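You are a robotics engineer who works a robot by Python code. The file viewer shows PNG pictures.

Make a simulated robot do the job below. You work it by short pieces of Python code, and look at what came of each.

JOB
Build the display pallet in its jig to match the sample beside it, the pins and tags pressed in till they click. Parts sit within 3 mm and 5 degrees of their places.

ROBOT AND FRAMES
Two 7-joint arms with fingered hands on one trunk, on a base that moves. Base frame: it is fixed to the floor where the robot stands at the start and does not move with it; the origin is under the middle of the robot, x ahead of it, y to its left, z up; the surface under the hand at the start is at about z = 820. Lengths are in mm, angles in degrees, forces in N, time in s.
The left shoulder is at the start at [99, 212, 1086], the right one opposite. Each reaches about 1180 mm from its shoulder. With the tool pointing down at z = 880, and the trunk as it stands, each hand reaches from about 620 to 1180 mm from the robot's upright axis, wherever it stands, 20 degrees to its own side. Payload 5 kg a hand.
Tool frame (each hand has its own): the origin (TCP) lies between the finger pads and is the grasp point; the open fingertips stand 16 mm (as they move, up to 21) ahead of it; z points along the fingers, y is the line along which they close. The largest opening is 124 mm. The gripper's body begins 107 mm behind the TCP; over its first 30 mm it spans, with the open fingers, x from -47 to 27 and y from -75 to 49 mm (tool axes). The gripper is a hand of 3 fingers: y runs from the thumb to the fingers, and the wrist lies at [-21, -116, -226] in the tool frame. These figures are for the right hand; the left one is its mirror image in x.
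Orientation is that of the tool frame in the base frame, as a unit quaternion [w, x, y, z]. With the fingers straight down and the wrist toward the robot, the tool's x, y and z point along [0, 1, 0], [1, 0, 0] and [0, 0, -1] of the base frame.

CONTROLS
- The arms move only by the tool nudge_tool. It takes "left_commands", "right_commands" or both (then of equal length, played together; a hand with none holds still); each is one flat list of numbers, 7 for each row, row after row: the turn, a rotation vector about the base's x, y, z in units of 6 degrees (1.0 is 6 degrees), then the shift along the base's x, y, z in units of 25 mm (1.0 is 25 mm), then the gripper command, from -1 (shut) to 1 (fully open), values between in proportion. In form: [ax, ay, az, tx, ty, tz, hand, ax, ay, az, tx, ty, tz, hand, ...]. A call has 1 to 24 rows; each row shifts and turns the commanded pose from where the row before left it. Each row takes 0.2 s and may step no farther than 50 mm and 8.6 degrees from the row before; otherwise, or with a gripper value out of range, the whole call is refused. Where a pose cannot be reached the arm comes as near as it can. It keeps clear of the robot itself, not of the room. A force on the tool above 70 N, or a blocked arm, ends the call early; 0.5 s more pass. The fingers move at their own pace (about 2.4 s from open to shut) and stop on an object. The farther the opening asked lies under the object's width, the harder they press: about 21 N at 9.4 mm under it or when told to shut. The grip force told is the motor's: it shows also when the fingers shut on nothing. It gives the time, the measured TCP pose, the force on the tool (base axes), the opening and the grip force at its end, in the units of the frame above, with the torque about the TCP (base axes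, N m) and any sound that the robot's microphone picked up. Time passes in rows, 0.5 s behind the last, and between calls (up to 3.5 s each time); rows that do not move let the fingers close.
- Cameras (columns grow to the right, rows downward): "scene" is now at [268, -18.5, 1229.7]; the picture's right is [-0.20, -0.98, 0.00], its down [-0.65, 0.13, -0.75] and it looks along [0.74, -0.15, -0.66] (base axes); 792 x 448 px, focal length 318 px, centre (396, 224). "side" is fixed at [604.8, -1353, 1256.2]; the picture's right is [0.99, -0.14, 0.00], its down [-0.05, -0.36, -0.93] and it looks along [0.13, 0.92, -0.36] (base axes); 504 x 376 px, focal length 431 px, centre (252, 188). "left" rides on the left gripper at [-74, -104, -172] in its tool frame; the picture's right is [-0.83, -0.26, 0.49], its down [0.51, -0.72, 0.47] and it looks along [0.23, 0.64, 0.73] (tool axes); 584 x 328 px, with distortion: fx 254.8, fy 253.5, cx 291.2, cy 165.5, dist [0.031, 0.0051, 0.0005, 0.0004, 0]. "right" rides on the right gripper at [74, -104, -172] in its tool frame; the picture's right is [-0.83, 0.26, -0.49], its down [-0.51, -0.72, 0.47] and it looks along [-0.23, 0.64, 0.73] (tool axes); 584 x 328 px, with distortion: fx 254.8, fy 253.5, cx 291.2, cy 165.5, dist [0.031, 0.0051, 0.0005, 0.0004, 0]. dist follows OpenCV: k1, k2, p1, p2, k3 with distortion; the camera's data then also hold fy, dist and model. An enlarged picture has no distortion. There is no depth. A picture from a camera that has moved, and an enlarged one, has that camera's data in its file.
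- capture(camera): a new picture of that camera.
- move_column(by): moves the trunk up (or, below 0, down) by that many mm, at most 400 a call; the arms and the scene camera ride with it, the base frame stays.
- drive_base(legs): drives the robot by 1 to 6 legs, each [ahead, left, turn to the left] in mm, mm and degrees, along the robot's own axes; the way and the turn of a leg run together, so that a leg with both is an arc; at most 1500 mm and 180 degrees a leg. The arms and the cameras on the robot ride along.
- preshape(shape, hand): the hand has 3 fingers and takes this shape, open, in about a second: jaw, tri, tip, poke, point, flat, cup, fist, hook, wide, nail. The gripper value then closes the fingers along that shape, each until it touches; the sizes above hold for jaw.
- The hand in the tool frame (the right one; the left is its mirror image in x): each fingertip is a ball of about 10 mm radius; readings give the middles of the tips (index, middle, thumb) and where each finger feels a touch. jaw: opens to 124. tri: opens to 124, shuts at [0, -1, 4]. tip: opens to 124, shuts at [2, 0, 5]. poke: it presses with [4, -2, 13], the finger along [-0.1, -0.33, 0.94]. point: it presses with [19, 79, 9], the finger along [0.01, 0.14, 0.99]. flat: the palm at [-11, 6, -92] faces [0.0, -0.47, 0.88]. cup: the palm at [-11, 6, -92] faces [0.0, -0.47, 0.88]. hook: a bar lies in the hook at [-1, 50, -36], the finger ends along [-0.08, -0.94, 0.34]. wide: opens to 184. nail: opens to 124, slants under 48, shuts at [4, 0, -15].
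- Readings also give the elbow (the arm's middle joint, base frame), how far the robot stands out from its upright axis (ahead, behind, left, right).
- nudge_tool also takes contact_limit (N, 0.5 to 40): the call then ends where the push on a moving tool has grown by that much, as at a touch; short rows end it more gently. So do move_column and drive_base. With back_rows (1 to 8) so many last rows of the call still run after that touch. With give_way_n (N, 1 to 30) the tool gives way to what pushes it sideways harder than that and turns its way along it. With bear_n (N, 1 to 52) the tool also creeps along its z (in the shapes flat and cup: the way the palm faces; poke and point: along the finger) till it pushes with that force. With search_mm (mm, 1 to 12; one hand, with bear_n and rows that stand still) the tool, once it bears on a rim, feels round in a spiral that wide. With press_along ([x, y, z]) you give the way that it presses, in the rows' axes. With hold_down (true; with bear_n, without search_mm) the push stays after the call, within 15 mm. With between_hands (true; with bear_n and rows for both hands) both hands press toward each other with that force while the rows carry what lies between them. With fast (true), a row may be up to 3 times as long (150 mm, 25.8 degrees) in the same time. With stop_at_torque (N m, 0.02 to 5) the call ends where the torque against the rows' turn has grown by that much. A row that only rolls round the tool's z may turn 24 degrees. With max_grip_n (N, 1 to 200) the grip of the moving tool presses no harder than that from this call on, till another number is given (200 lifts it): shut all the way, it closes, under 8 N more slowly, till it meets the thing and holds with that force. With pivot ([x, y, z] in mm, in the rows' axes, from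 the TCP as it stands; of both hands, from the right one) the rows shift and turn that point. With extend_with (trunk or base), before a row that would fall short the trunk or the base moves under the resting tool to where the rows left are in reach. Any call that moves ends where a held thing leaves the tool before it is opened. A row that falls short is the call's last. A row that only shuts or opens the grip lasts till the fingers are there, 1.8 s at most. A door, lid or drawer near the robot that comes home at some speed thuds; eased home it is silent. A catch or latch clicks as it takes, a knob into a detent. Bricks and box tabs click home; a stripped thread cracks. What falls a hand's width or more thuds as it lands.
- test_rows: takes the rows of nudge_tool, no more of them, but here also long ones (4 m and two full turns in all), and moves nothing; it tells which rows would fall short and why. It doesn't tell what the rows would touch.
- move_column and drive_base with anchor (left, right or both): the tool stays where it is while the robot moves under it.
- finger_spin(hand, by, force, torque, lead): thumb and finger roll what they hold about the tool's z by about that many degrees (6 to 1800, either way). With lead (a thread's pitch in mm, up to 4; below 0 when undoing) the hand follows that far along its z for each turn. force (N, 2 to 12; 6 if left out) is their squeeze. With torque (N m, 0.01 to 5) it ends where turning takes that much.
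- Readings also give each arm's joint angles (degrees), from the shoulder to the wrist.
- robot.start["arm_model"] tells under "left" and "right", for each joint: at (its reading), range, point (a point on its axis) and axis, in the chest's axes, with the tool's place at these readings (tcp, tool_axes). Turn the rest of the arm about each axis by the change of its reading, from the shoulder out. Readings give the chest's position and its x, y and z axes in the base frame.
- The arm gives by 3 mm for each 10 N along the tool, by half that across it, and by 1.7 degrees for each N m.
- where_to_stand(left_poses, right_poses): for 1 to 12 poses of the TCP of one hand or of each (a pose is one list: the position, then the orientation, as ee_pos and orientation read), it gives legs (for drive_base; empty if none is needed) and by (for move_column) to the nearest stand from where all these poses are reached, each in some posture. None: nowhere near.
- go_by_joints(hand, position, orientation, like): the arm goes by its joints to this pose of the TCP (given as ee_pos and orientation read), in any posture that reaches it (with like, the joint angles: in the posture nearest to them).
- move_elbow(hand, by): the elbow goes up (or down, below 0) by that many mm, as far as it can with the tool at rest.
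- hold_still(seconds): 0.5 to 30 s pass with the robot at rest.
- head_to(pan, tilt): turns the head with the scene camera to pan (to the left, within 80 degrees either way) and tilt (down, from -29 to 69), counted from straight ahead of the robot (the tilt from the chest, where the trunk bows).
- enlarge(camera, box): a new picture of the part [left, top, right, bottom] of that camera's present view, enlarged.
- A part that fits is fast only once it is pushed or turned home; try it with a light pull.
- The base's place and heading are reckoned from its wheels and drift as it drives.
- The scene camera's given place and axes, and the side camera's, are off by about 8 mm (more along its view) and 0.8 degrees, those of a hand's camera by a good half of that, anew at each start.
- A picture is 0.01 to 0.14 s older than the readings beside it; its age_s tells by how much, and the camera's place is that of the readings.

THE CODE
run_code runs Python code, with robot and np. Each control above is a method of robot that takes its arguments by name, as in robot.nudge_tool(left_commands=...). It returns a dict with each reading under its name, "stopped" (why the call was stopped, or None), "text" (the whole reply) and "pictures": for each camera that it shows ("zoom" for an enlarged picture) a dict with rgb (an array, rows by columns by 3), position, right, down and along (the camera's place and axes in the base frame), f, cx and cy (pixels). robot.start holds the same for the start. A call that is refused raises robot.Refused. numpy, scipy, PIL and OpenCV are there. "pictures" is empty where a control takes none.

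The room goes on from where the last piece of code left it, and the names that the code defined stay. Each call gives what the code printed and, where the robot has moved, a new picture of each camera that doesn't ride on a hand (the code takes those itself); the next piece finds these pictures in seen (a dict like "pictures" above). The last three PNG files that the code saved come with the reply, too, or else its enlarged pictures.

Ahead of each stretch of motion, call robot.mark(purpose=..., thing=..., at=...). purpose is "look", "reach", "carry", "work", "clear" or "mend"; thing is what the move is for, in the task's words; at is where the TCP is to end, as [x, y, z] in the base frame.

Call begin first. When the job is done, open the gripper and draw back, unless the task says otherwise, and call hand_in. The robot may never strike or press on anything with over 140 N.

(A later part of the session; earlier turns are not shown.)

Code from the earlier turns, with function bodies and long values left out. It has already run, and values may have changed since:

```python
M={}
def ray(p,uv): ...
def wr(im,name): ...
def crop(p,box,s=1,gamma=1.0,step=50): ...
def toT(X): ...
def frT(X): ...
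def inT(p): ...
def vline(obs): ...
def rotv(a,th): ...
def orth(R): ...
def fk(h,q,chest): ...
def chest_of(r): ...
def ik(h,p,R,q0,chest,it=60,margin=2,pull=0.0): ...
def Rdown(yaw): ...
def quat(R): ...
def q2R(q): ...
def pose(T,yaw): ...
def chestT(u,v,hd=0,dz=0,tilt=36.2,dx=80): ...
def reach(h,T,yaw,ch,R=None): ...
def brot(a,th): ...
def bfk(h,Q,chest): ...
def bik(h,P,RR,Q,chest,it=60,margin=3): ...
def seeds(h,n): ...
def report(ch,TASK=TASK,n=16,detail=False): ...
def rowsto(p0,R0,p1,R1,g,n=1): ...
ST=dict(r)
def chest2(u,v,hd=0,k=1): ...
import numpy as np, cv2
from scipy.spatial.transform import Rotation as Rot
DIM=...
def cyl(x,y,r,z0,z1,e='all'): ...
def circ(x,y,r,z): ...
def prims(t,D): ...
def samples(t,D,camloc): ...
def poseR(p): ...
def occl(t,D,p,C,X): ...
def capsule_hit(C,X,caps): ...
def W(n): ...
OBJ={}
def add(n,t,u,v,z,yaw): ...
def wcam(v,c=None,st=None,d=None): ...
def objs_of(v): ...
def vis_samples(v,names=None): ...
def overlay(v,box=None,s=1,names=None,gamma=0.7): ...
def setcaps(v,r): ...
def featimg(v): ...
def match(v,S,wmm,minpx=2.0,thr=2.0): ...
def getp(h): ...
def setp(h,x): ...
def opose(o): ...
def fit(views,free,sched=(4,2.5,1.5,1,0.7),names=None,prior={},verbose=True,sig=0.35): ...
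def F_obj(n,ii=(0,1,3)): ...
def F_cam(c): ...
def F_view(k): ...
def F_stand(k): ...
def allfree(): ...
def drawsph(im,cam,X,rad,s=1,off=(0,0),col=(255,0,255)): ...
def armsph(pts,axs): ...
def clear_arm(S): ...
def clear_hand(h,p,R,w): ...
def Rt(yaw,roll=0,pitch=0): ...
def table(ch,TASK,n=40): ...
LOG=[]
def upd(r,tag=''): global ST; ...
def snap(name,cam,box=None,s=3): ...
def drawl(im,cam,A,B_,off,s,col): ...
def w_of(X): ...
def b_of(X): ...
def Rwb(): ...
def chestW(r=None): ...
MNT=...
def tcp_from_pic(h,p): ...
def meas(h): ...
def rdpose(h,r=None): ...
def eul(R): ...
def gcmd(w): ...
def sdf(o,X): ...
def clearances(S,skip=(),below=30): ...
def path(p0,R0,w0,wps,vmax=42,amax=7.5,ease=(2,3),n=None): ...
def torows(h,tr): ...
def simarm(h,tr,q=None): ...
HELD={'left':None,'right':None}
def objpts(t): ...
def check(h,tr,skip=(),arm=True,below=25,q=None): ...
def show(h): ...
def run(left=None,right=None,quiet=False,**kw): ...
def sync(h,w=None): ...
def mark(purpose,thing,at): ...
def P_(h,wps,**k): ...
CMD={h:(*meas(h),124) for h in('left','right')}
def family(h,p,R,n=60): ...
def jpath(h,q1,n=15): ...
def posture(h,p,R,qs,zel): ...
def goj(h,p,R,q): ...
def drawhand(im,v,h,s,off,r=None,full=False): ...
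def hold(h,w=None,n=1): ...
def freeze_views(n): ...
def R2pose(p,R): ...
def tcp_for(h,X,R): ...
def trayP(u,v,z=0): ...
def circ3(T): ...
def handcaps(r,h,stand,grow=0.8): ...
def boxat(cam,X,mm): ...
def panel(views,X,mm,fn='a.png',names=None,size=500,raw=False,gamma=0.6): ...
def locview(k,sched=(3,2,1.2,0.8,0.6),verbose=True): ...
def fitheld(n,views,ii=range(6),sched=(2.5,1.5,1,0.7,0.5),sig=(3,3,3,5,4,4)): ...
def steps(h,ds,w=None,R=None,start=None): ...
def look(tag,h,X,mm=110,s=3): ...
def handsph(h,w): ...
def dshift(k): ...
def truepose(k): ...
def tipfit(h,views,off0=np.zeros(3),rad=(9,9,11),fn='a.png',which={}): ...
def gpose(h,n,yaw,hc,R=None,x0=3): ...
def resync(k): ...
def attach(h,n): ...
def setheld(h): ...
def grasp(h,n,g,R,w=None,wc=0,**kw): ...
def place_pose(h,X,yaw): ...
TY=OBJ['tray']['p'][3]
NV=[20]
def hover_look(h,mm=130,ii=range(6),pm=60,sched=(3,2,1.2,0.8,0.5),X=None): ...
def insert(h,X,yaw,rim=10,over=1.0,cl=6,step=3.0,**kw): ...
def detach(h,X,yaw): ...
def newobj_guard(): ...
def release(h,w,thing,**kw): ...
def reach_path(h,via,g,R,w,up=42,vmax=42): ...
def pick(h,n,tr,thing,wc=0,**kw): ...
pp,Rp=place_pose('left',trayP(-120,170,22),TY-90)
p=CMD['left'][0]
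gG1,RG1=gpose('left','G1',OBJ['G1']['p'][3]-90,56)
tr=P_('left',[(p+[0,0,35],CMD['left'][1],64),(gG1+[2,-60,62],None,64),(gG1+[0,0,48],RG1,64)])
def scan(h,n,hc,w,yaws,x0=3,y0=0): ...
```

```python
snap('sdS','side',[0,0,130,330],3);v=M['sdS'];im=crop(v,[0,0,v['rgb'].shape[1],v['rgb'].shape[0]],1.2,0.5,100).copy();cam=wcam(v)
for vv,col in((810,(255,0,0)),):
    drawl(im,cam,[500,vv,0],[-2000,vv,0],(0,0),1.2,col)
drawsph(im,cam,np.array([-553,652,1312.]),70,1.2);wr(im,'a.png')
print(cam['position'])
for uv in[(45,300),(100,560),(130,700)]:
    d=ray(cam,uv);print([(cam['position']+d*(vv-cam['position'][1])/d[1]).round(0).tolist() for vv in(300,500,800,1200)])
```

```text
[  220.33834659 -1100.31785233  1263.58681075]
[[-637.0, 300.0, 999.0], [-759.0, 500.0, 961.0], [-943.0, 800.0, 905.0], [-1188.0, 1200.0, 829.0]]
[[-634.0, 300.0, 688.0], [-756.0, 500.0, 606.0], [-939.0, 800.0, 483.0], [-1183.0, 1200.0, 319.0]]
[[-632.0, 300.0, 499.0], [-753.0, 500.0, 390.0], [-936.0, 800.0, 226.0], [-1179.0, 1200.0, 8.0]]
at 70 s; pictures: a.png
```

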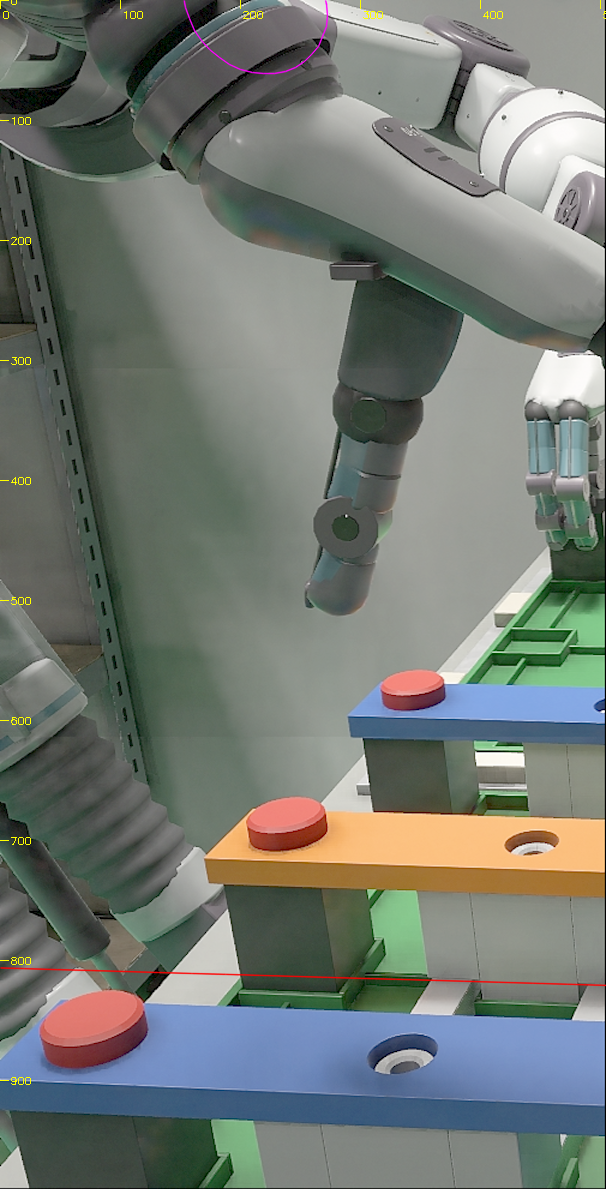

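```python
tr=P_('left',[(p+[0,0,35],CMD['left'][1],64),(gG1+[6,-75,62],Rt(-65),64),(gG1+[0,0,48],RG1,64)])
check('left',tr)
mark('reach','grey centre block',gG1+[0,0,48])
run(left=tr)
g2,R2_=gpose('right','tag2',-12,14,x0=4);g2=g2-R2_@[0,1.4,0]
pa=g2+[-25,-25,165]
q,e,pts=posture('right',pa,R2_,[88,32,-79,84,38,-64,60],1270);print(q.round(0),e,pts[3].round(0));jpath('right',q)
qq=q
for t_ in(path(pa,R2_,40,[(g2,R2_,40)]),path(g2,R2_,0,[(g2+[-10,0,90],None,0),([150,-100,935],None,0),([0,-85,860],Rt(25),0)])):
    sm=simarm('right',t_,qq);qq=sm[-1][0];print(qq.round(0),fk('right',qq,chestW())[2][3].round(0),max(e for _,e in sm))
```

```text
left 13 rows; hand {'B1': 7.6} end width 64
  arm {} err 0.5 q [ 91. 109. -96. 143.  58. -33.  23.] elbow [-576.  645. 1327.]
  other arm 633
  test: every row is in reach
  + {"left joints allow a turn about the tool's z of": [210.0, 0.0]}
left t=72.7 at [-129.33  365.93  929.94] [-22.9    0.15   0.12] cam-cmd [ 0.2   0.39 -1.64] [ 0.18  0.05 -0.05] rd-cmd [-0.2 -0.5 -2.3]
   F [0.3 0.2 0.2] T [ 0.02 -0.06  0.01] w 63.6 gf 0.0 tips [[-8.6, 40.6, 5.3], [15.5, 42.0, 5.3], [-0.4, -43.2, 3.7]] q [91.9, 108.8, -97.5, 142.8, 55.8, -33.5, 24.8] elbow [-572.  649. 1325.] chest z 1294.6
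[111.  37. -94.  95.  52. -74.  77.] 0.00014092633658673094 [ -54. -497. 1270.]
jpath hand {'pFL': 21.7, 'pFM': 23.6, 'pNR': 31.9, 'pFR': 33.2, 'pNM': 35.3, 'spF1': 47.6, 'pNL': 49.0, 'sP1': 59.2} arm {} [[57.0, -567.0, 1079.0], [120.0, -480.0, 1010.0], [189.0, -352.0, 977.0], [243.0, -227.0, 972.0], [288.0, -150.0, 984.0]]
[100.  30. -98.  83.  43. -64.  81.] [ -37. -447. 1188.] 0.07405360605853945
[  98.   50. -105.  134.   27.  -65.   76.] [-136. -582. 1190.] 0.0800715649026221
at 73 s; pictures: scene, side
```

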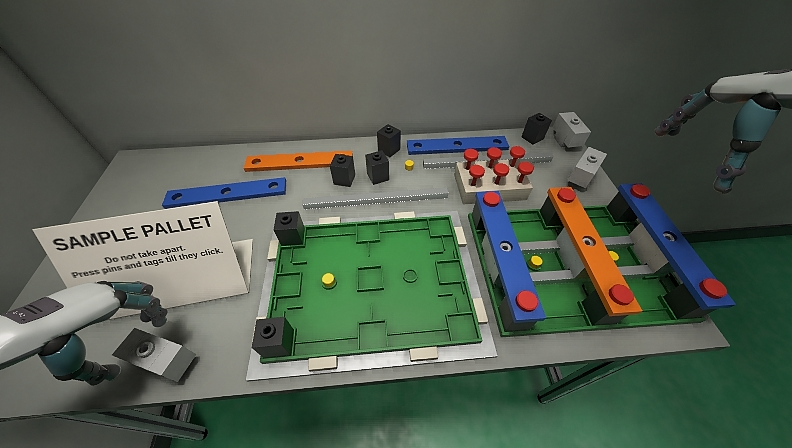

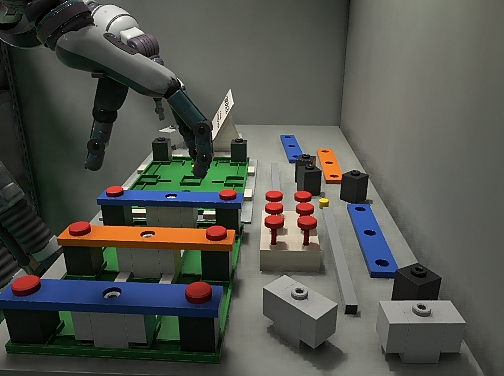

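```python
pa=g2+[-30,-25,205]
q,e,pts=posture('right',pa,R2_,[88,32,-79,84,38,-64,60],1295);print(q.round(0),e,pts[3].round(0));jpath('right',q)
mark('reach','tag',g2)
goj('right',pa,R2_,q)
snap('r23','right',None,3);locview('r23')
tr=P_('right',[(g2+[-3,-2,85],R2_,40),(g2+[0,0,45],R2_,40)],n=8)
check('right',tr)
run(right=tr)
V=look('24','right',g2+[0,0,30],90);locview(V[0]);locview(V[1])
off=tipfit('right',V,which={'r24':(0,1)})
wr(overlay(M['r24'],None,0.85),'b.png')
```

```text
[114.  37. -94.  96.  55. -76.  76.] 6.551146837641139e-05 [ -56. -501. 1295.]
jpath hand {'pFM': 45.4, 'pFL': 46.6, 'pNR': 50.7, 'pFR': 51.3, 'pNM': 53.4} arm {} [[57.0, -567.0, 1079.0], [121.0, -477.0, 1018.0], [189.0, -347.0, 995.0], [241.0, -222.0, 1000.0], [285.0, -148.0, 1020.0]]
None
right t=79.0 at [ 322.39 -144.98 1046.71] [-11.96  -0.04   0.24] cam-cmd [1.55 0.16 0.13] [0.01 0.24 0.04] rd-cmd [ 0.9  1.  -0.4]
   F [-0.1 -0.1  0.1] T [ 0.01  0.02 -0.02] w 123.8 gf 0.0 tips [[9.2, 69.9, 4.1], [-16.1, 71.7, 4.9], [-0.2, -72.2, 1.3]] q [111.9, 37.2, -89.8, 96.1, 53.7, -78.5, 74.7] elbow [ -55. -500. 1274.] chest z 1292.2
r23 [-0.06  0.08 -0.   -1.36  1.51 -0.83] world shift [-1.83  0.95 -0.77] {'B3': (84, 0.22), 'B4': (95, 0.11), 'B5': (123, 0.15), 'G2': (42, 0.17), 'G3': (54, 0.23), 'orange': (94, 0.1), 'blue2': (139, 0.07), 'rail2': (62, 0.2), 'tag2': (52, 0.15), 'pFM': (21, 0.07), 'pFR': (31, 0.06)}
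right 8 rows; hand {'B5': 23.8} end width 42
  arm {} err 0.1 q [102.  31. -94.  86.  44. -68.  79.] elbow [ -37. -457. 1199.]
  other arm 476
  test: every row is in reach
  + {"right joints allow a turn about the tool's z of": [120.0, -140.0]}
right t=81.1 at [ 349.89 -118.98  883.7 ] [-1.195e+01  1.000e-02  3.300e-01] cam-cmd [-0.96  1.15 -2.88] [0.08 0.32 0.05] rd-cmd [ 0.2  0.1 -2.9]
   F [-0.7 -0.3 -0.6] T [ 0.01 -0.01 -0.01] w 40.3 gf 0.0 tips [[8.1, 27.6, 4.4], [-15.1, 29.9, 5.7], [0.0, -30.6, 2.3]] q [101.7, 31.0, -94.2, 85.8, 44.2, -68.4, 78.5] elbow [ -39. -457. 1197.] chest z 1292.3
r24 [-0.1   0.04 -0.01  0.7   0.05  0.31] world shift [ 0.2  -0.73  0.09] {'B3': (37, 0.11), 'B4': (96, 0.12), 'B5': (123, 0.08), 'orange': (83, 0.1), 'blue2': (30, 0.09), 'rail2': (27, 0.38), 'tag2': (33, 0.18), 'pFL': (22, 0.13), 'holder': (46, 0.06)}
sc24 [ 0.04 -0.    0.02  0.19  0.41 -0.35] world shift [-0.55 -0.14  0.02] {'B3': (71, 0.1), 'B4': (121, 0.17), 'B5': (91, 0.11), 'blue2': (91, 0.08), 'rail2': (52, 0.24), 'tag2': (43, 0.25), 'pFL': (33, 0.13), 'holder': (60, 0.12)}
tip offset (tool) [ 1.1   0.24 -2.41] world [0.48 1.03 2.41]
at 81 s; pictures: scene, side, a.png, b.png
```

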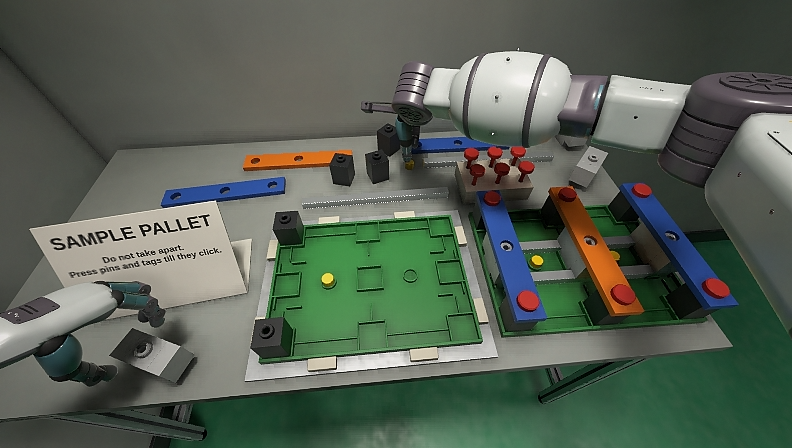

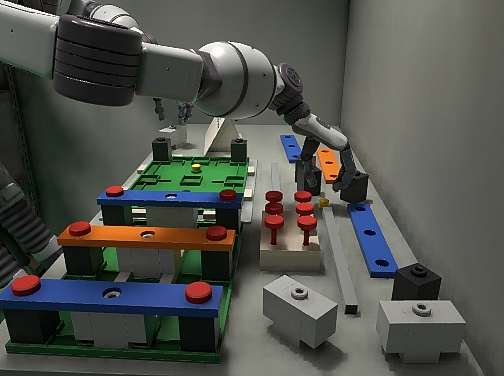

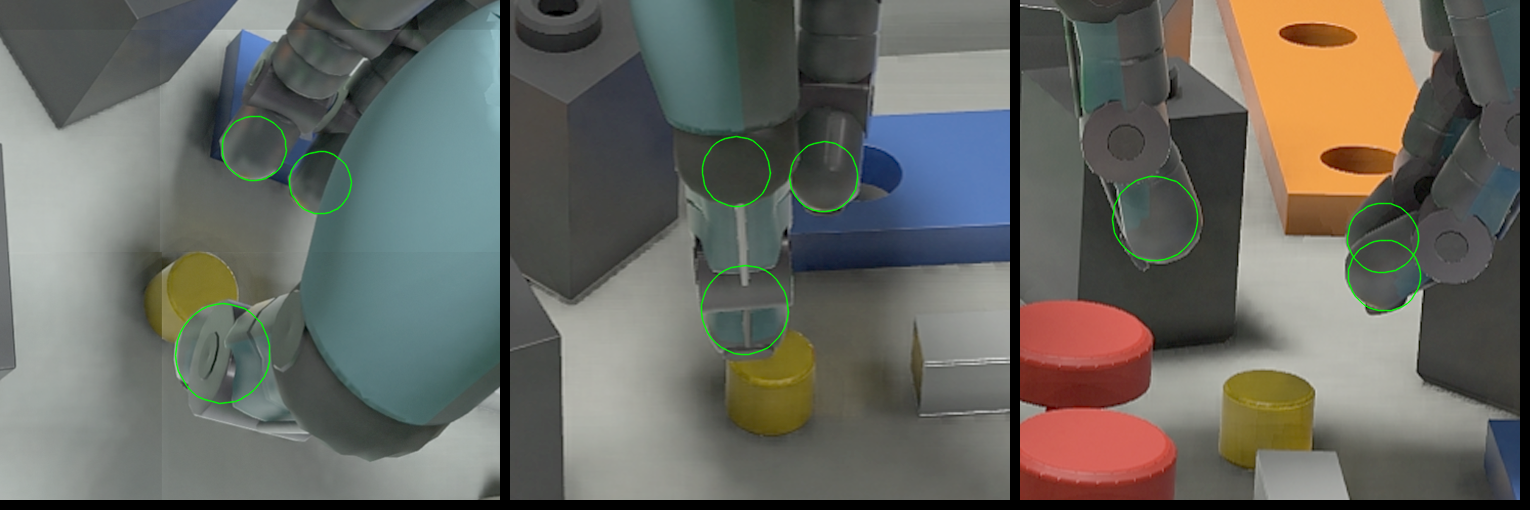

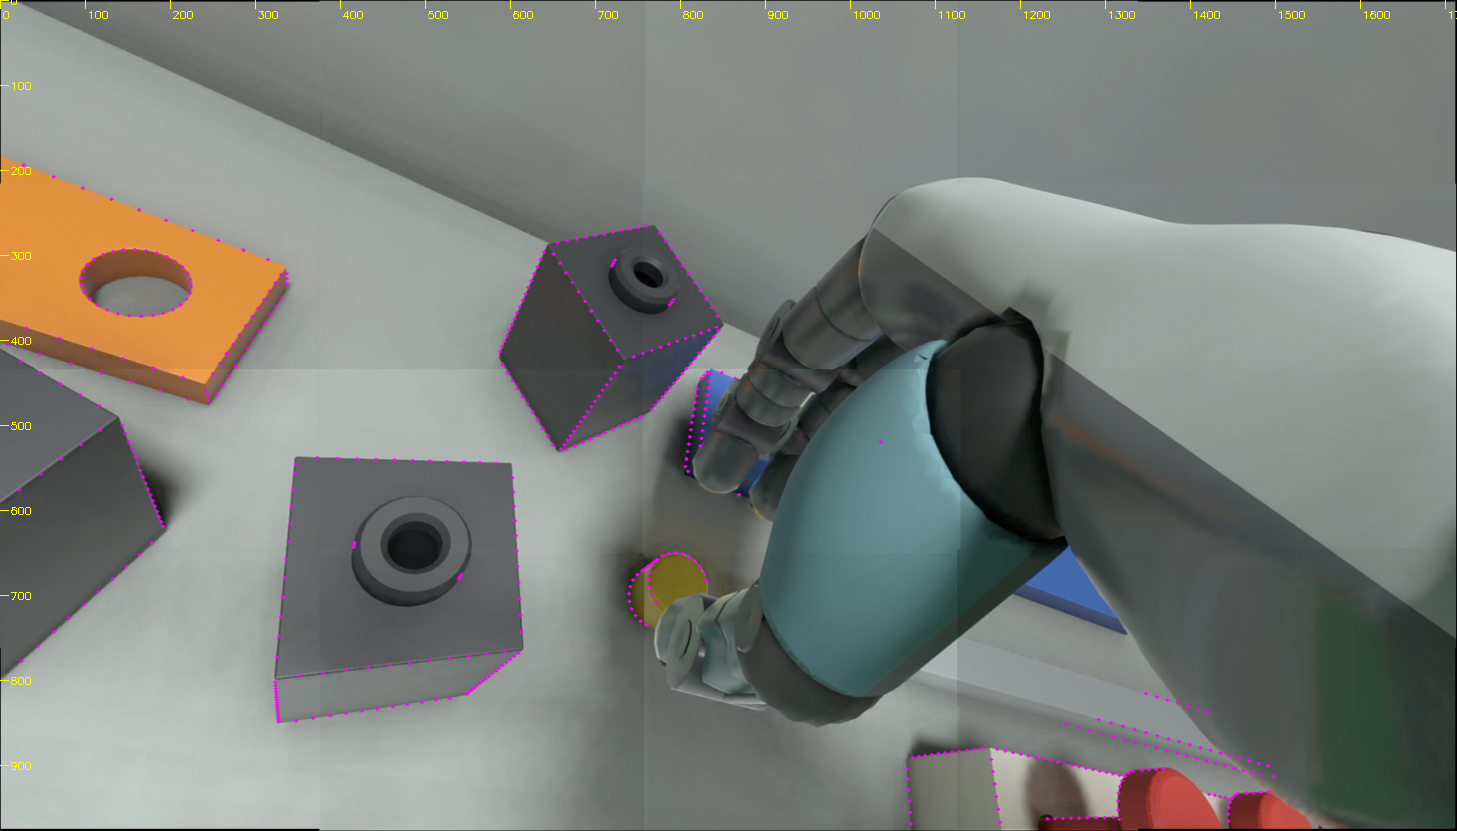

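```python
MNT['right']=(MNT['right'][0]-off,MNT['right'][1]);resync('r24')
g2,R2_=gpose('right','tag2',-12,13.7,x0=3.6);g2=g2-R2_@[0,1.0,0.4]
tr=P_('right',[(g2,R2_,40)],vmax=18,ease=(1,2.5))
pick('right','tag2',tr,'tag',max_grip_n=14)
print(circ3(ST['right_touch']));HELD['right']['p'][:2]=circ3(ST['right_touch'])[0]+[0,1.2]
Rb=Rt(25);hv=tcp_for('right',trayP(0,-85,6+10),Rb)
tr=P_('right',[(g2+[-3,0,28],R2_,0),(g2+[-60,-5,80],None,0),([150,-105,925],None,0),(hv+[10,0,32],Rb,0),(hv,Rb,0)])
check('right',tr)
```

```text
true-cmd [-0.59  1.21 -0.41] [ 0.03  0.39 -0.01]
  + {'right_touch': [[5.1, 6.8, 4.7], [-10.0, 7.1, 5.1], [-2.2, -15.4, 3.7]], "right joints allow a turn about the tool's z of": [120.0, -140.0]}
right t=83.9 at [ 352.61 -122.59  844.79] [-11.96  -0.07  -0.32] cam-cmd [ 1.46 -1.98  3.11] [-0.14 -0.3   0.04] rd-cmd [ 3.8 -2.5  0.7]
   F [0.  0.4 0.4] T [-0.    0.01  0.01] w 14.7 gf 6.8 tips [[7.4, 13.3, 5.1], [-15.1, 13.9, 4.5], [-0.1, -23.1, 4.1]] q [99.1, 30.2, -95.2, 83.4, 41.3, -65.6, 79.9] elbow [ -42. -449. 1176.] chest z 1292.2
held tag2 [-3.6  1.  18.8]
(array([-2.6467458 , -2.95287188]), np.float64(12.455142725820698))
right 13 rows; hand {'table': 6.9, 'tray': 13.5, 'rail2': 16.2, 'B5': 20.2, 'blue2': 23.4, 'B4': 24.6} end width 14
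  held {'table': 3.4, 'tray': 10.0}
  arm {} err 0.1 q [  96.   50. -102.  135.   29.  -67.   74.] elbow [-137. -584. 1181.]
  other arm 382
  test: every row is in reach
at 84 s; pictures: scene, side
```

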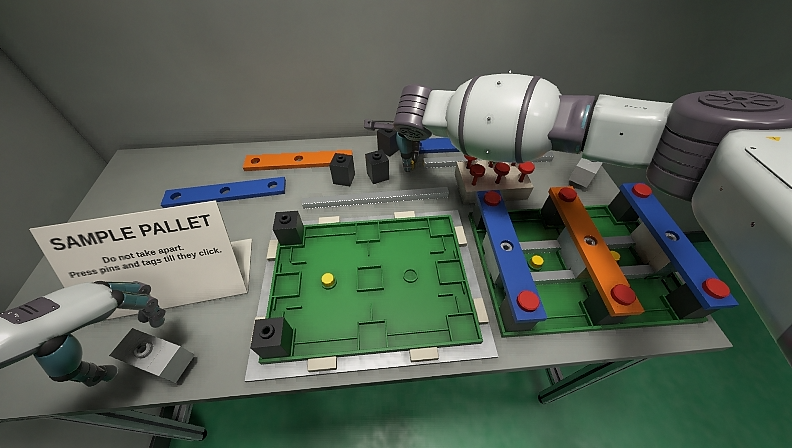

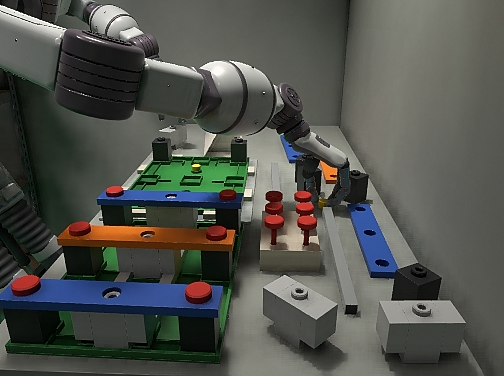

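```python
for t,s in LOG: print(s['time'],s['robot x, y, heading'],s['chest position'],s['chest axes'][0][2],s['trunk travel left (down, up)'])
M_=OBJ['tag2']['p'].copy()
V=look('25','right',g2,90);locview(V[0]);locview(V[1]);print(truepose(V[0])[0].round(2),'planned',g2.round(2))
fitheld('tag2',V,(0,1,2,4,5))
panel(V,g2,35)
```

```text
5.1 [2.8, -0.7, 0.0] [41.8, 0.7, 1292.0] -0.3915 [-475.0, 88.0]
7.2 [81.0, -159.1, -10.7] [121.8, -167.2, 1291.7] -0.3906 [-474.0, 89.0]
8.7 [77.7, -162.2, -10.7] [121.6, -169.7, 1291.6] -0.3914 [-474.0, 89.0]
11.3 [77.7, -162.1, -10.7] [122.8, -169.5, 1291.6] -0.3898 [-474.0, 89.0]
13.4 [77.7, -162.1, -10.7] [123.0, -169.5, 1291.1] -0.3907 [-474.0, 89.0]
14.9 [77.7, -162.2, -10.7] [122.1, -168.9, 1291.6] -0.3921 [-474.0, 89.0]
16.4 [77.7, -162.1, -10.7] [122.1, -168.8, 1291.6] -0.3921 [-474.0, 89.0]
20.3 [77.7, -162.2, -10.7] [121.9, -169.6, 1292.1] -0.3903 [-474.0, 89.0]
22.8 [77.7, -162.1, -10.7] [121.8, -169.3, 1292.0] -0.3903 [-475.0, 89.0]
39.8 [77.7, -162.2, -10.7] [122.0, -169.2, 1292.0] -0.3904 [-475.0, 89.0]
41.0 [77.7, -162.1, -10.7] [119.3, -170.1, 1293.7] -0.3884 [-475.0, 89.0]
43.0 [77.7, -162.2, -10.7] [122.4, -169.0, 1291.8] -0.3903 [-475.0, 89.0]
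45.4 [77.8, -162.1, -10.7] [121.8, -169.4, 1292.5] -0.3912 [-475.0, 89.0]
48.9 [77.7, -162.1, -10.7] [122.1, -169.5, 1292.5] -0.3915 [-475.0, 89.0]
51.4 [77.7, -162.1, -10.7] [122.1, -169.4, 1292.5] -0.3915 [-475.0, 89.0]
53.4 [77.7, -162.1, -10.7] [123.8, -169.0, 1291.8] -0.3904 [-475.0, 89.0]
55.1 [77.7, -162.1, -10.7] [121.3, -169.1, 1292.9] -0.3897 [-475.0, 89.0]
57.4 [77.7, -162.1, -10.7] [121.8, -169.1, 1292.8] -0.3902 [-475.0, 89.0]
61.3 [77.7, -162.1, -10.7] [119.4, -170.2, 1293.8] -0.3871 [-475.0, 89.0]
66.0 [77.7, -162.1, -10.7] [122.3, -169.7, 1292.1] -0.3899 [-475.0, 89.0]
68.0 [77.7, -162.1, -10.7] [122.1, -169.7, 1292.2] -0.3897 [-475.0, 89.0]
69.8 [77.7, -162.1, -10.7] [122.3, -169.6, 1292.1] -0.3899 [-475.0, 89.0]
72.7 [77.7, -162.1, -10.7] [121.6, -168.4, 1294.6] -0.3848 [-475.0, 89.0]
79.0 [77.7, -162.1, -10.7] [123.3, -169.5, 1292.2] -0.3919 [-475.0, 89.0]
81.1 [77.7, -162.2, -10.7] [123.1, -169.8, 1292.3] -0.3915 [-475.0, 89.0]
83.9 [77.7, -162.1, -10.7] [123.2, -169.7, 1292.2] -0.3918 [-475.0, 89.0]
r25 [-0.1  -0.1   0.06 -0.83 -0.99 -0.06] world shift [0.69 1.09 0.1 ] {'B3': (25, 0.08), 'B4': (95, 0.09), 'B5': (123, 0.07), 'orange': (77, 0.11), 'blue2': (24, 0.06), 'holder': (44, 0.02)}
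sc25 [ 0.06 -0.01  0.02  0.16  0.72 -0.07] world shift [-0.63 -0.11 -0.39] {'B3': (71, 0.11), 'B4': (119, 0.2), 'B5': (49, 0.08), 'rail1': (59, 0.25), 'rail2': (48, 0.26), 'holder': (74, 0.09)}
[ 352.94 -121.27  844.57] planned [ 351.16 -120.61  841.68]
obj tag2 350.43(0.30) -124.19(0.26) 823.42(0.21) -0.33(0.92) -1.55(1.46)
{'r25': (21, 21, 0.09), 'sc25': (3, 3, 0.13), 'sd25': (24, 25, 0.19)}
at 84 s; pictures: a.png
```

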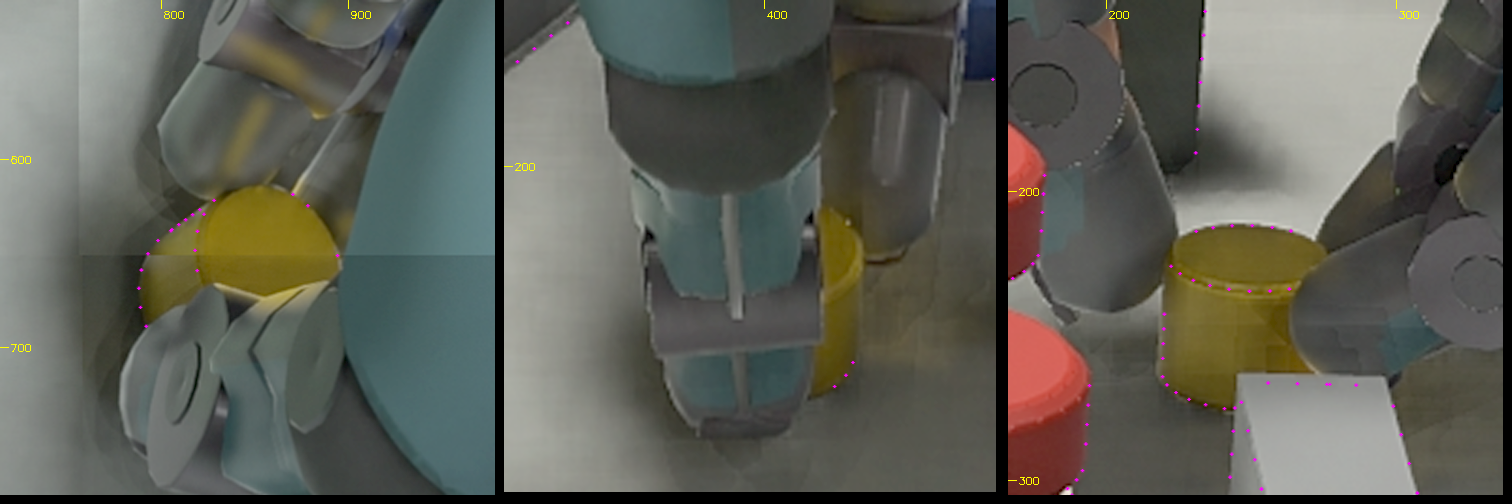

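```python
resync('r25');HELD['right']=None
g2=OBJ['tag2']['p'][:3]*[1,1,0]+[0,0,DIM['zt']+13.7+4.7]-R2_@[-3.3,0.5,0]
mark('mend','tag',g2)
p,R,_=CMD['right']
tr=[(p,R,28),((p+g2)/2,R2_,28),(g2,R2_,28),(g2,R2_,0)]
run(right=tr);attach('right','tag2');print(circ3(ST['right_touch']))
```

```text
true-cmd [ 1.79 -0.66  2.9 ] [-0.03 -0.2  -0.01]
  + {'right_touch': [[2.9, 9.5, 4.9], [-11.1, 11.6, 5.0], [-2.4, -10.5, 3.0]], "right joints allow a turn about the tool's z of": [120.0, -140.0]}
right t=86.9 at [ 350.02 -121.07  841.3 ] [-1.201e+01  1.000e-02 -2.200e-01] cam-cmd [-0.61 -0.21  0.02] [-0.04 -0.22 -0.01] rd-cmd [-0.  -1.3 -1.6]
   F [-0.5 -0.1  0. ] T [-0.01  0.02 -0.01] w 15.3 gf 9.7 tips [[8.1, 14.8, 5.0], [-15.7, 16.4, 4.8], [0.6, -17.9, 3.8]] q [98.9, 30.2, -95.3, 83.8, 41.0, -65.7, 80.2] elbow [ -41. -452. 1175.] chest z 1292.2
held tag2 [-3.3   0.5  17.86]
(array([-5.52783121,  1.03112527]), np.float64(11.94781059770225))
at 87 s; pictures: scene, side
```

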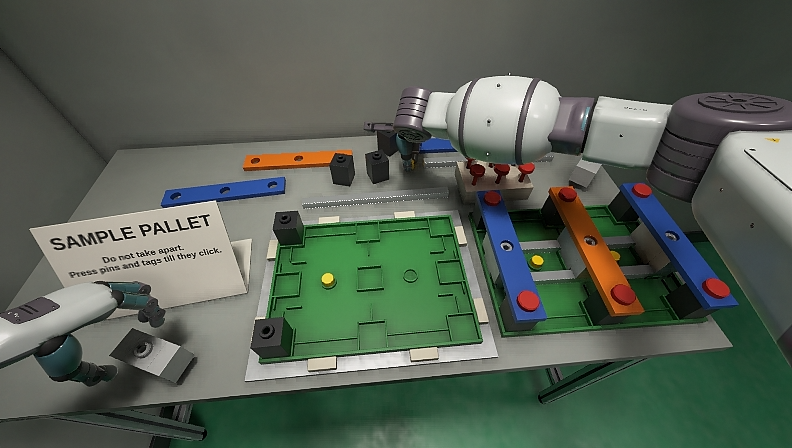

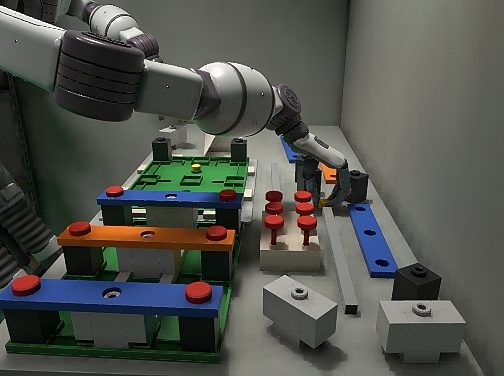

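```python
def resync(k,gain=0.6):
    h=M[k]['cam'];p,R=truepose(k);c=CMD[h];a=Rot.from_matrix(R@c[1].T).as_rotvec();print('true-cmd',(p-c[0]).round(2),np.degrees(a).round(2))
    CMD[h]=(c[0]+gain*(p-c[0]),Rot.from_rotvec(gain*a).as_matrix()@c[1],c[2])
def hover_look(h,mm=130,ii=range(6),pm=60,sched=(3,2,1.2,0.8,0.5),X=None,gain=0.6,sig=(3,3,3,5,4,4)):
    NV[0]+=1;n=HELD[h]['n'];setheld(h);X=OBJ[n]['p'][:3]+[0,0,25] if X is None else X
    V=look(str(NV[0]),h,X,mm);locview(V[0]);locview(V[1],verbose=False);resync(V[0],gain)
    p,R=truepose(V[0]);o=OBJ[n];o['p']=R2pose(p+R@HELD[h]['p'],R@HELD[h]['R'])
    fitheld(n,V,ii,sched,sig)
    HELD[h].update(p=R.T@(o['p'][:3]-p),R=R.T@poseR(o['p']))
    for k in V: M[k].setdefault('objs',{})[n]=dict(t=o['t'],p=o['p'].copy(),skip=True)
    print('in hand',HELD[h]['p'].round(2));panel(V,np.mean(np.atleast_2d(X),0),pm);return V
NV[0]=30
HELD['right']['p'][:2]=[-4.5,1.2]
hv=tcp_for('right',trayP(0,-85,6+10),Rb)
tr=P_('right',[(g2+[-3,0,28],R2_,0),(g2+[-60,-5,80],None,0),([150,-105,925],None,0),(hv+[10,0,32],Rb,0),(hv,Rb,0)],ease=(2,4.5))
mark('carry','tag',hv-[0,0,12])
run(right=tr)
V=hover_look('right',ii=(0,1,2,4,5),pm=32);print('target',trayP(0,-85).round(2))
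```

```text
+ {'right_touch': [[5.1, 9.8, 4.6], [-9.9, 12.1, 4.8], [-1.6, -9.7, 3.5]], "right joints allow a turn about the tool's z of": [90.0, -50.0]}
right t=90.1 at [ -3.5  -84.14 869.55] [24.89  0.05  0.  ] cam-cmd [-2.12 -1.38  1.13] [ 0.05  0.02 -0.11] rd-cmd [-0.4 -1.7 -2.1]
   F [-0.1 -0.2  1. ] T [-0.02  0.01  0.01] w 14.9 gf 14.2 tips [[8.6, 14.7, 5.3], [-15.7, 16.4, 4.8], [-0.1, -17.4, 2.7]] q [95.4, 50.2, -101.9, 135.3, 27.8, -66.8, 74.0] elbow [-143. -585. 1179.] chest z 1292.4
r31 [ 0.03  0.13 -0.   -0.    0.11  1.7 ] world shift [ 1.1   0.02 -1.3 ] {'tray': (710, 0.12), 'B3': (110, 0.17), 'orange': (69, 0.08), 'rail1': (57, 0.38), 'tag1': (47, 0.18)}
true-cmd [-0.7  -1.59  0.1 ] [ 0.   -0.1  -0.15]
obj tag2 2.01(0.28) -87.30(0.25) 849.93(0.21) 3.24(0.91) -0.63(1.29)
{'r31': (11, 12, 0.03), 'sc31': (9, 10, 0.14), 'sd31': (31, 31, 0.15)}
in hand [-4.38  2.44 18.59]
target [  1.61 -86.33 834.56]
at 90 s; pictures: scene, side, a.png
```

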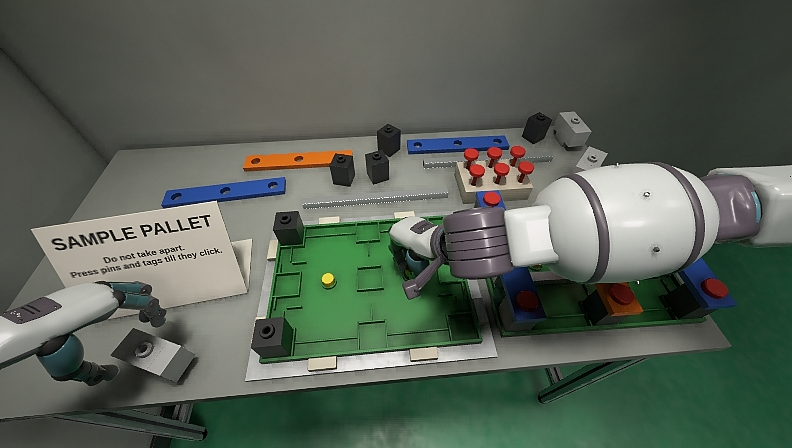

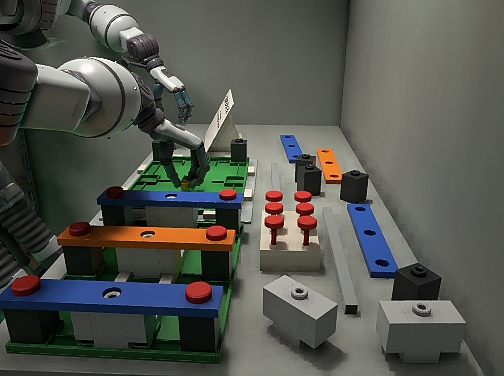

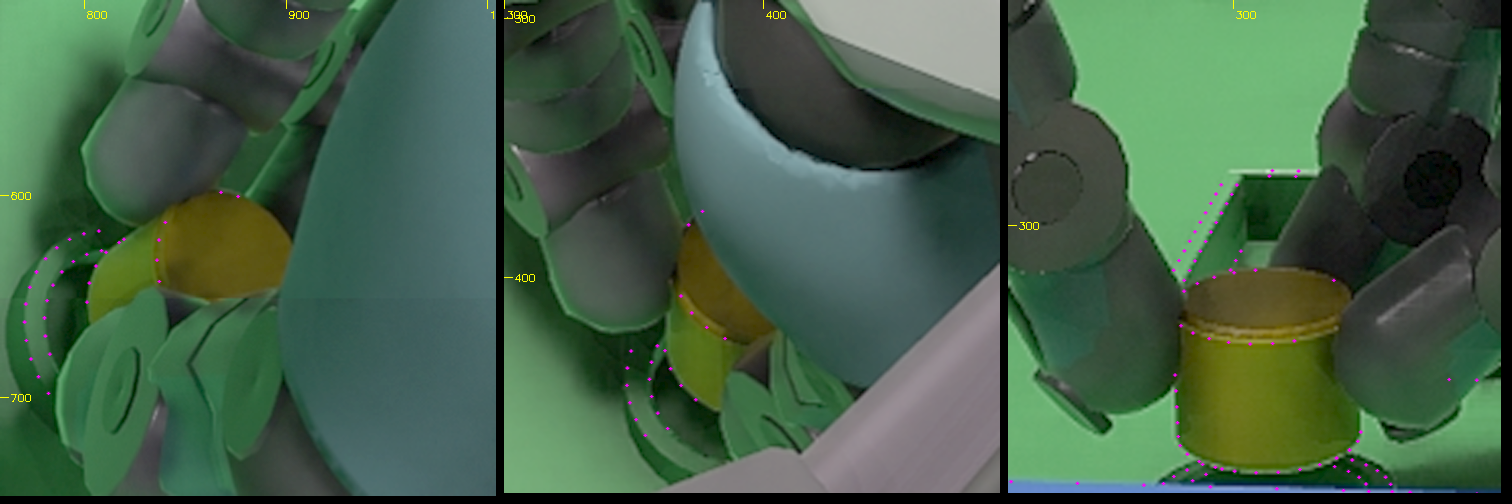

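```python
r=insert('right',trayP(0,-85),OBJ['tag2']['p'][3],rim=6,over=0,cl=10,step=2)
V=look('32','right',trayP(0,-85,10),90);locview(V[0]);locview(V[1],verbose=False)
p,R=truepose(V[0]);OBJ['tag2']['p']=R2pose(p+R@HELD['right']['p'],R@HELD['right']['R']);print(OBJ['tag2']['p'].round(2))
fitheld('tag2',V,(0,1,2,4,5));panel(V,trayP(0,-85,10),30)
```

```text
+ {'right_touch': [[4.4, 9.4, 3.7], [-11.9, 11.7, 8.5], [-2.6, -10.1, 2.8]], "right joints allow a turn about the tool's z of": [90.0, -60.0]}
right t=92.0 at [ -3.66 -82.03 855.75] [24.92 -3.19 -0.61] cam-cmd [-0.71  0.4   2.89] [ 0.33 -0.35  0.08] rd-cmd [-0.5 -1.6  1.2]
   F [ 1.3 -0.1  5.9] T [-0.   -0.09  0.02] w 15.6 gf 14.5 tips [[8.5, 13.7, 4.2], [-15.4, 17.0, 4.2], [-0.1, -17.8, 3.1]] q [95.3, 48.1, -103.7, 135.1, 24.4, -70.1, 74.9] elbow [-131. -573. 1169.] chest z 1291.1
height over seat by camera pose 2.9, by reading 3.3
r32 [-0.02 -0.01 -0.05  0.04 -0.01  0.75] world shift [ 0.56  0.   -0.5 ] {'tray': (607, 0.11), 'B3': (111, 0.18), 'orange': (49, 0.1), 'rail1': (49, 0.35), 'tag1': (49, 0.18)}
[ 1.5200e+00 -8.5890e+01  8.3692e+02  3.6960e+01  3.0000e-02 -4.4000e-01]
obj tag2 1.23(0.50) -86.14(0.26) 837.91(0.25) -1.30(1.07) -1.95(1.67)
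{'r32': (12, 12, 0.04), 'sc32': (7, 8, 0.2), 'sd32': (14, 14, 0.12)}
at 92 s; pictures: scene, side, a.png
```

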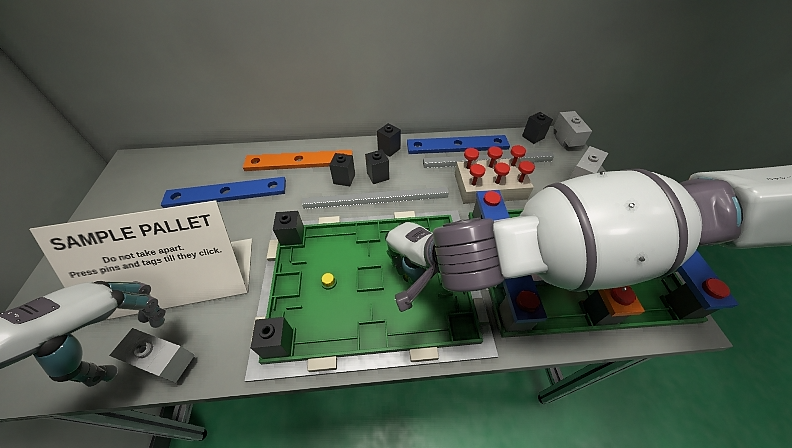

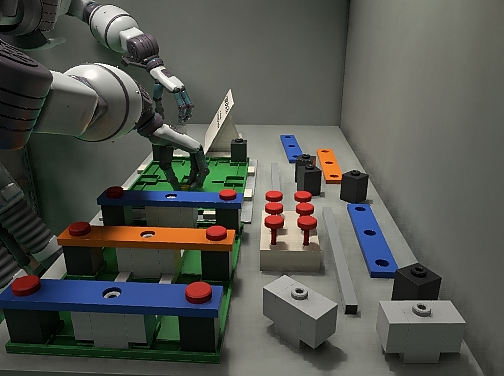

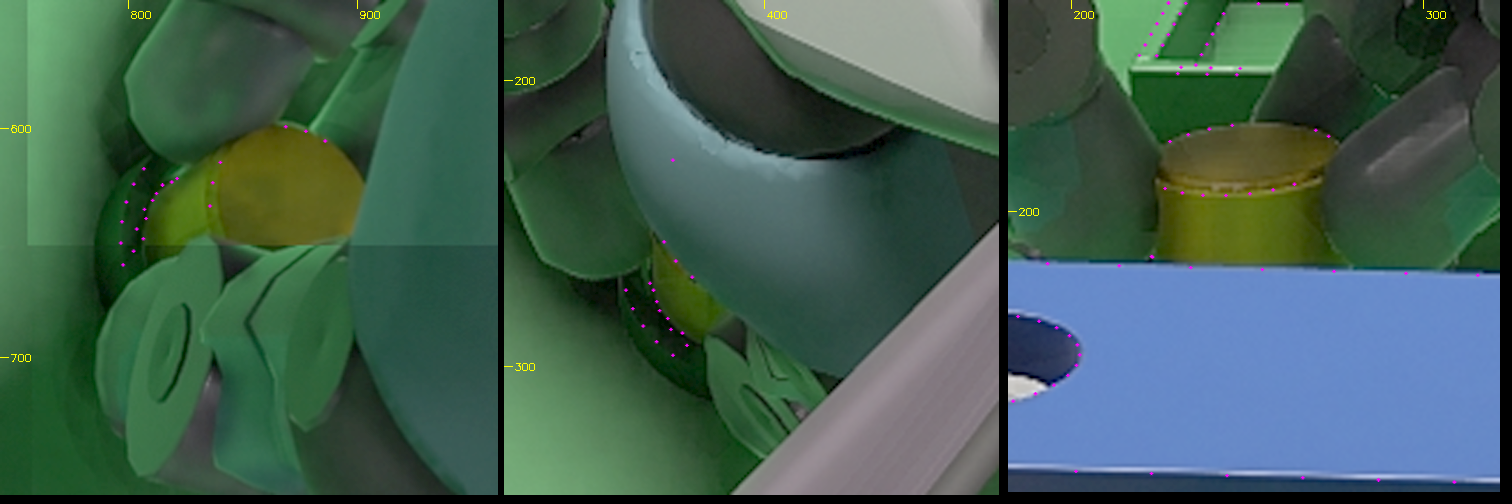

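```python
detach('right',trayP(0,-85,3),0)
Rb=Rt(25);tp=trayP(0,-85,0)-Rb@[-3,1.5,0];p=CMD['right'][0]
top=trayP(0,0,0)[2]+3+18
tr=[(p+[0,0,2],CMD['right'][1],32),(p+[0,0,4],CMD['right'][1],32),(p+[0,0,12],Rb,32),(np.r_[tp[:2],top+18],Rb,32),(np.r_[tp[:2],top+22],Rb,0),(np.r_[tp[:2],top+21],Rb,0),(np.r_[tp[:2],top+19],Rb,0)]
mark('work','tag',tp+[0,0,32])
run(right=tr,max_grip_n=200)
tr=steps('right',[(0,0,-3)]+[(0,0,-2.3)]*8)
r=run(right=tr,contact_limit=25)
```

```text
+ {"right joints allow a turn about the tool's z of": [90.0, -240.0]}
right t=93.9 at [-7.3000e-01 -8.4760e+01  8.7505e+02] [25.03  0.16  0.15] cam-cmd [ 0.29 -0.51  0.49] [0.08 0.2  0.03] rd-cmd [ 1.1 -1.3 -1.4]
   F [-0.5 -0.4 -0.8] T [0.03 0.02 0.  ] w 3.6 gf 0.0 tips [[8.1, 9.5, 4.8], [-15.8, 12.0, 6.0], [0.7, -12.4, 2.8]] q [96.5, 50.4, -101.6, 135.6, 29.2, -66.9, 73.7] elbow [-142. -585. 1183.] chest z 1291.0
  + {"right joints allow a turn about the tool's z of": [90.0, -240.0], 'heard': 'snap', 'stopped in row 8 (right hand)': "the force on the tool changed by as much as was asked; the commanded pose now lies on the row's line, as far along as the tool got"}
STOPPED stopped in row 8 (right hand): the force on the tool changed by as much as was asked; the commanded pose now lies on the row's line, as far along as the tool got
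right t=96.0 at [-5.1000e-01 -8.3330e+01  8.6939e+02] [25.06  0.19  0.15] cam-cmd [ 0.51  0.92 16.24] [0.11 0.22 0.06] rd-cmd [ 1.3 -1.  15.1]
   F [0.2 0.9 2.5] T [-0.02 -0.01 -0.02] w 0.2 gf 11.5 tips [[9.4, 4.4, 5.0], [-15.4, 2.6, 2.8], [-1.3, -5.9, 1.7]] q [95.9, 50.0, -101.9, 135.0, 28.5, -66.5, 73.9] elbow [-140. -584. 1177.] chest z 1292.2
at 96 s; pictures: scene, side
```

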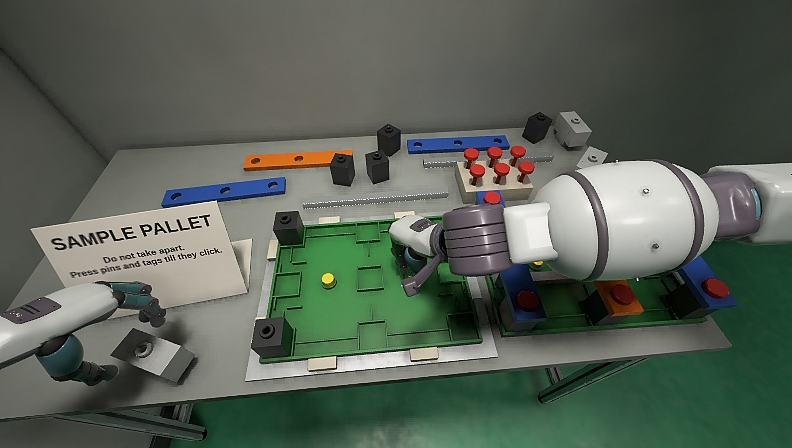

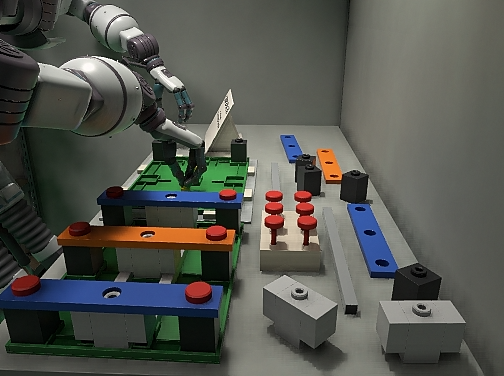

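```python
def after_stop(h,dz=-1.0):
    p,R,w=CMD[h];z=(meas(h)[0][2]+rdpose(h)[0][2]+2.1)/2+dz;CMD[h]=(np.r_[p[:2],z],R,w)
after_stop('right');OBJ['tag2']['p']=np.r_[trayP(0,-85,0),0,0,0]
p=CMD['right'][0];g,R=gpose('right','B4',OBJ['B4']['p'][3],56)
tr=reach_path('right',[(p+[4,0,35],None,0),([170,-60,940],None,64),(g+[-35,-5,52],R,64)],g,R,64,up=38)
check('right',tr)
```

```text
right 14 rows; hand {'tag2': 4.0, 'B4': 7.9, 'tray': 16.3} end width 64
  arm {} err 0.1 q [102.  30. -96.  88.  51. -53.  55.] elbow [ -30. -445. 1201.]
  other arm 359
  test: every row is in reach
at 96 s; pictures: scene, side
```

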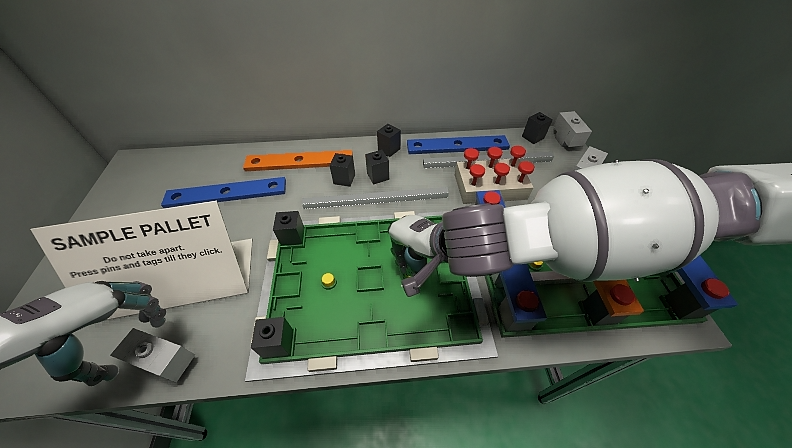

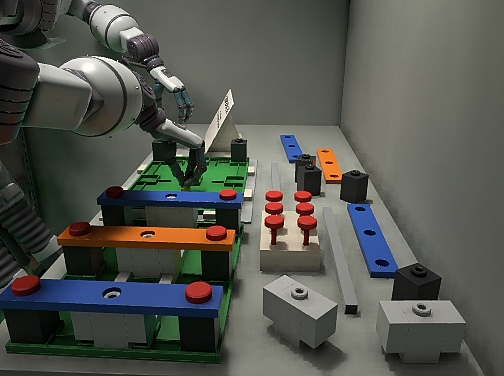

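```python
def gripok(h,wexp,tol=8):
    t=ST.get(h+'_touch');return t is not None and len([x for x in t if x is not None])==3 and abs(ST[h+'_gripper_width']-wexp)<tol
pick('right','B4',tr,'corner block')
assert gripok('right',43)
pp,Rp=place_pose('right',trayP(120,-170,22),TY)
tr=P_('right',[(g+[-2,-1,28],None,0),(g+[-70,-45,62],None,0),(pp+[14,10,24],Rp,0),(pp,Rp,0)],ease=(2,4))
check('right',tr)
mark('carry','corner block',pp-[0,0,22])
run(right=tr)
V=hover_look('right');print('target',trayP(120,-170).round(2),TY)
```

```text
+ {'right_touch': [[8.7, 22.0, 4.2], [-15.1, 23.0, 5.6], [0.3, -25.4, 4.0]], "right joints allow a turn about the tool's z of": [160.0, -130.0]}
right t=100.9 at [321.22 -31.2  883.86] [18.6   0.17 -0.3 ] cam-cmd [1.8  0.65 0.28] [ 0.25 -0.24  0.35] rd-cmd [-0.3 -0.6 -1.9]
   F [0.3 0.2 0.7] T [-0.   -0.04  0.01] w 40.7 gf 21.4 tips [[8.1, 28.6, 4.8], [-15.8, 29.7, 5.5], [0.1, -33.4, 3.9]] q [102.4, 29.5, -96.3, 87.8, 51.0, -52.5, 54.4] elbow [ -33. -448. 1204.] chest z 1292.1
held B4 [-3.  -0.  60.7]
right 10 rows; hand {} end width 40
  held {'table': 3.4, 'tray': 11.7}
  arm {} err 0.0 q [102.  53. -98. 126.  38. -73.  83.] elbow [-143. -599. 1221.]
  other arm 440
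  test: every row is in reach
  + {'right_touch': [[7.8, 22.5, 5.0], [-15.5, 22.6, 6.0], [0.2, -24.2, 3.7]], "right joints allow a turn about the tool's z of": [90.0, -240.0]}
right t=103.4 at [ 120.29 -166.33  918.45] [ 0.27  0.16 -0.02] cam-cmd [-1.57  1.64  1.2 ] [ 0.16 -0.02  0.1 ] rd-cmd [-1.8  0.3 -1.9]
   F [ 0.2  0.1 -0.1] T [ 0.03 -0.04 -0.01] w 40.1 gf 20.5 tips [[8.1, 28.6, 4.8], [-15.8, 29.7, 5.5], [0.1, -33.4, 3.9]] q [101.7, 52.6, -97.2, 125.4, 37.6, -73.1, 83.0] elbow [-147. -601. 1218.] chest z 1292.7
r32 [ 0.13 -0.02  0.15 -0.3   0.18  0.01] world shift [-0.2   0.16 -0.24] {'tray': (283, 0.11), 'B3': (73, 0.1), 'B5': (120, 0.12), 'orange': (42, 0.04), 'blue2': (91, 0.09), 'rail1': (97, 0.27), 'rail2': (23, 0.11)}
true-cmd [-1.43  2.15  1.03] [ 0.3  -0.16  0.07]
obj B4 120.21(0.22) -169.56(0.13) 857.62(0.17) 0.03(0.17) -0.69(0.15) -0.06(0.22)
{'r32': (76, 78, 0.06), 'sc32': (96, 96, 0.09), 'sd32': (71, 71, 0.12)}
in hand [-4.06 -0.4  60.64]
target [ 121.87 -170.97  834.56] 0.17608843062319543
at 103 s; pictures: scene, side, a.png
```

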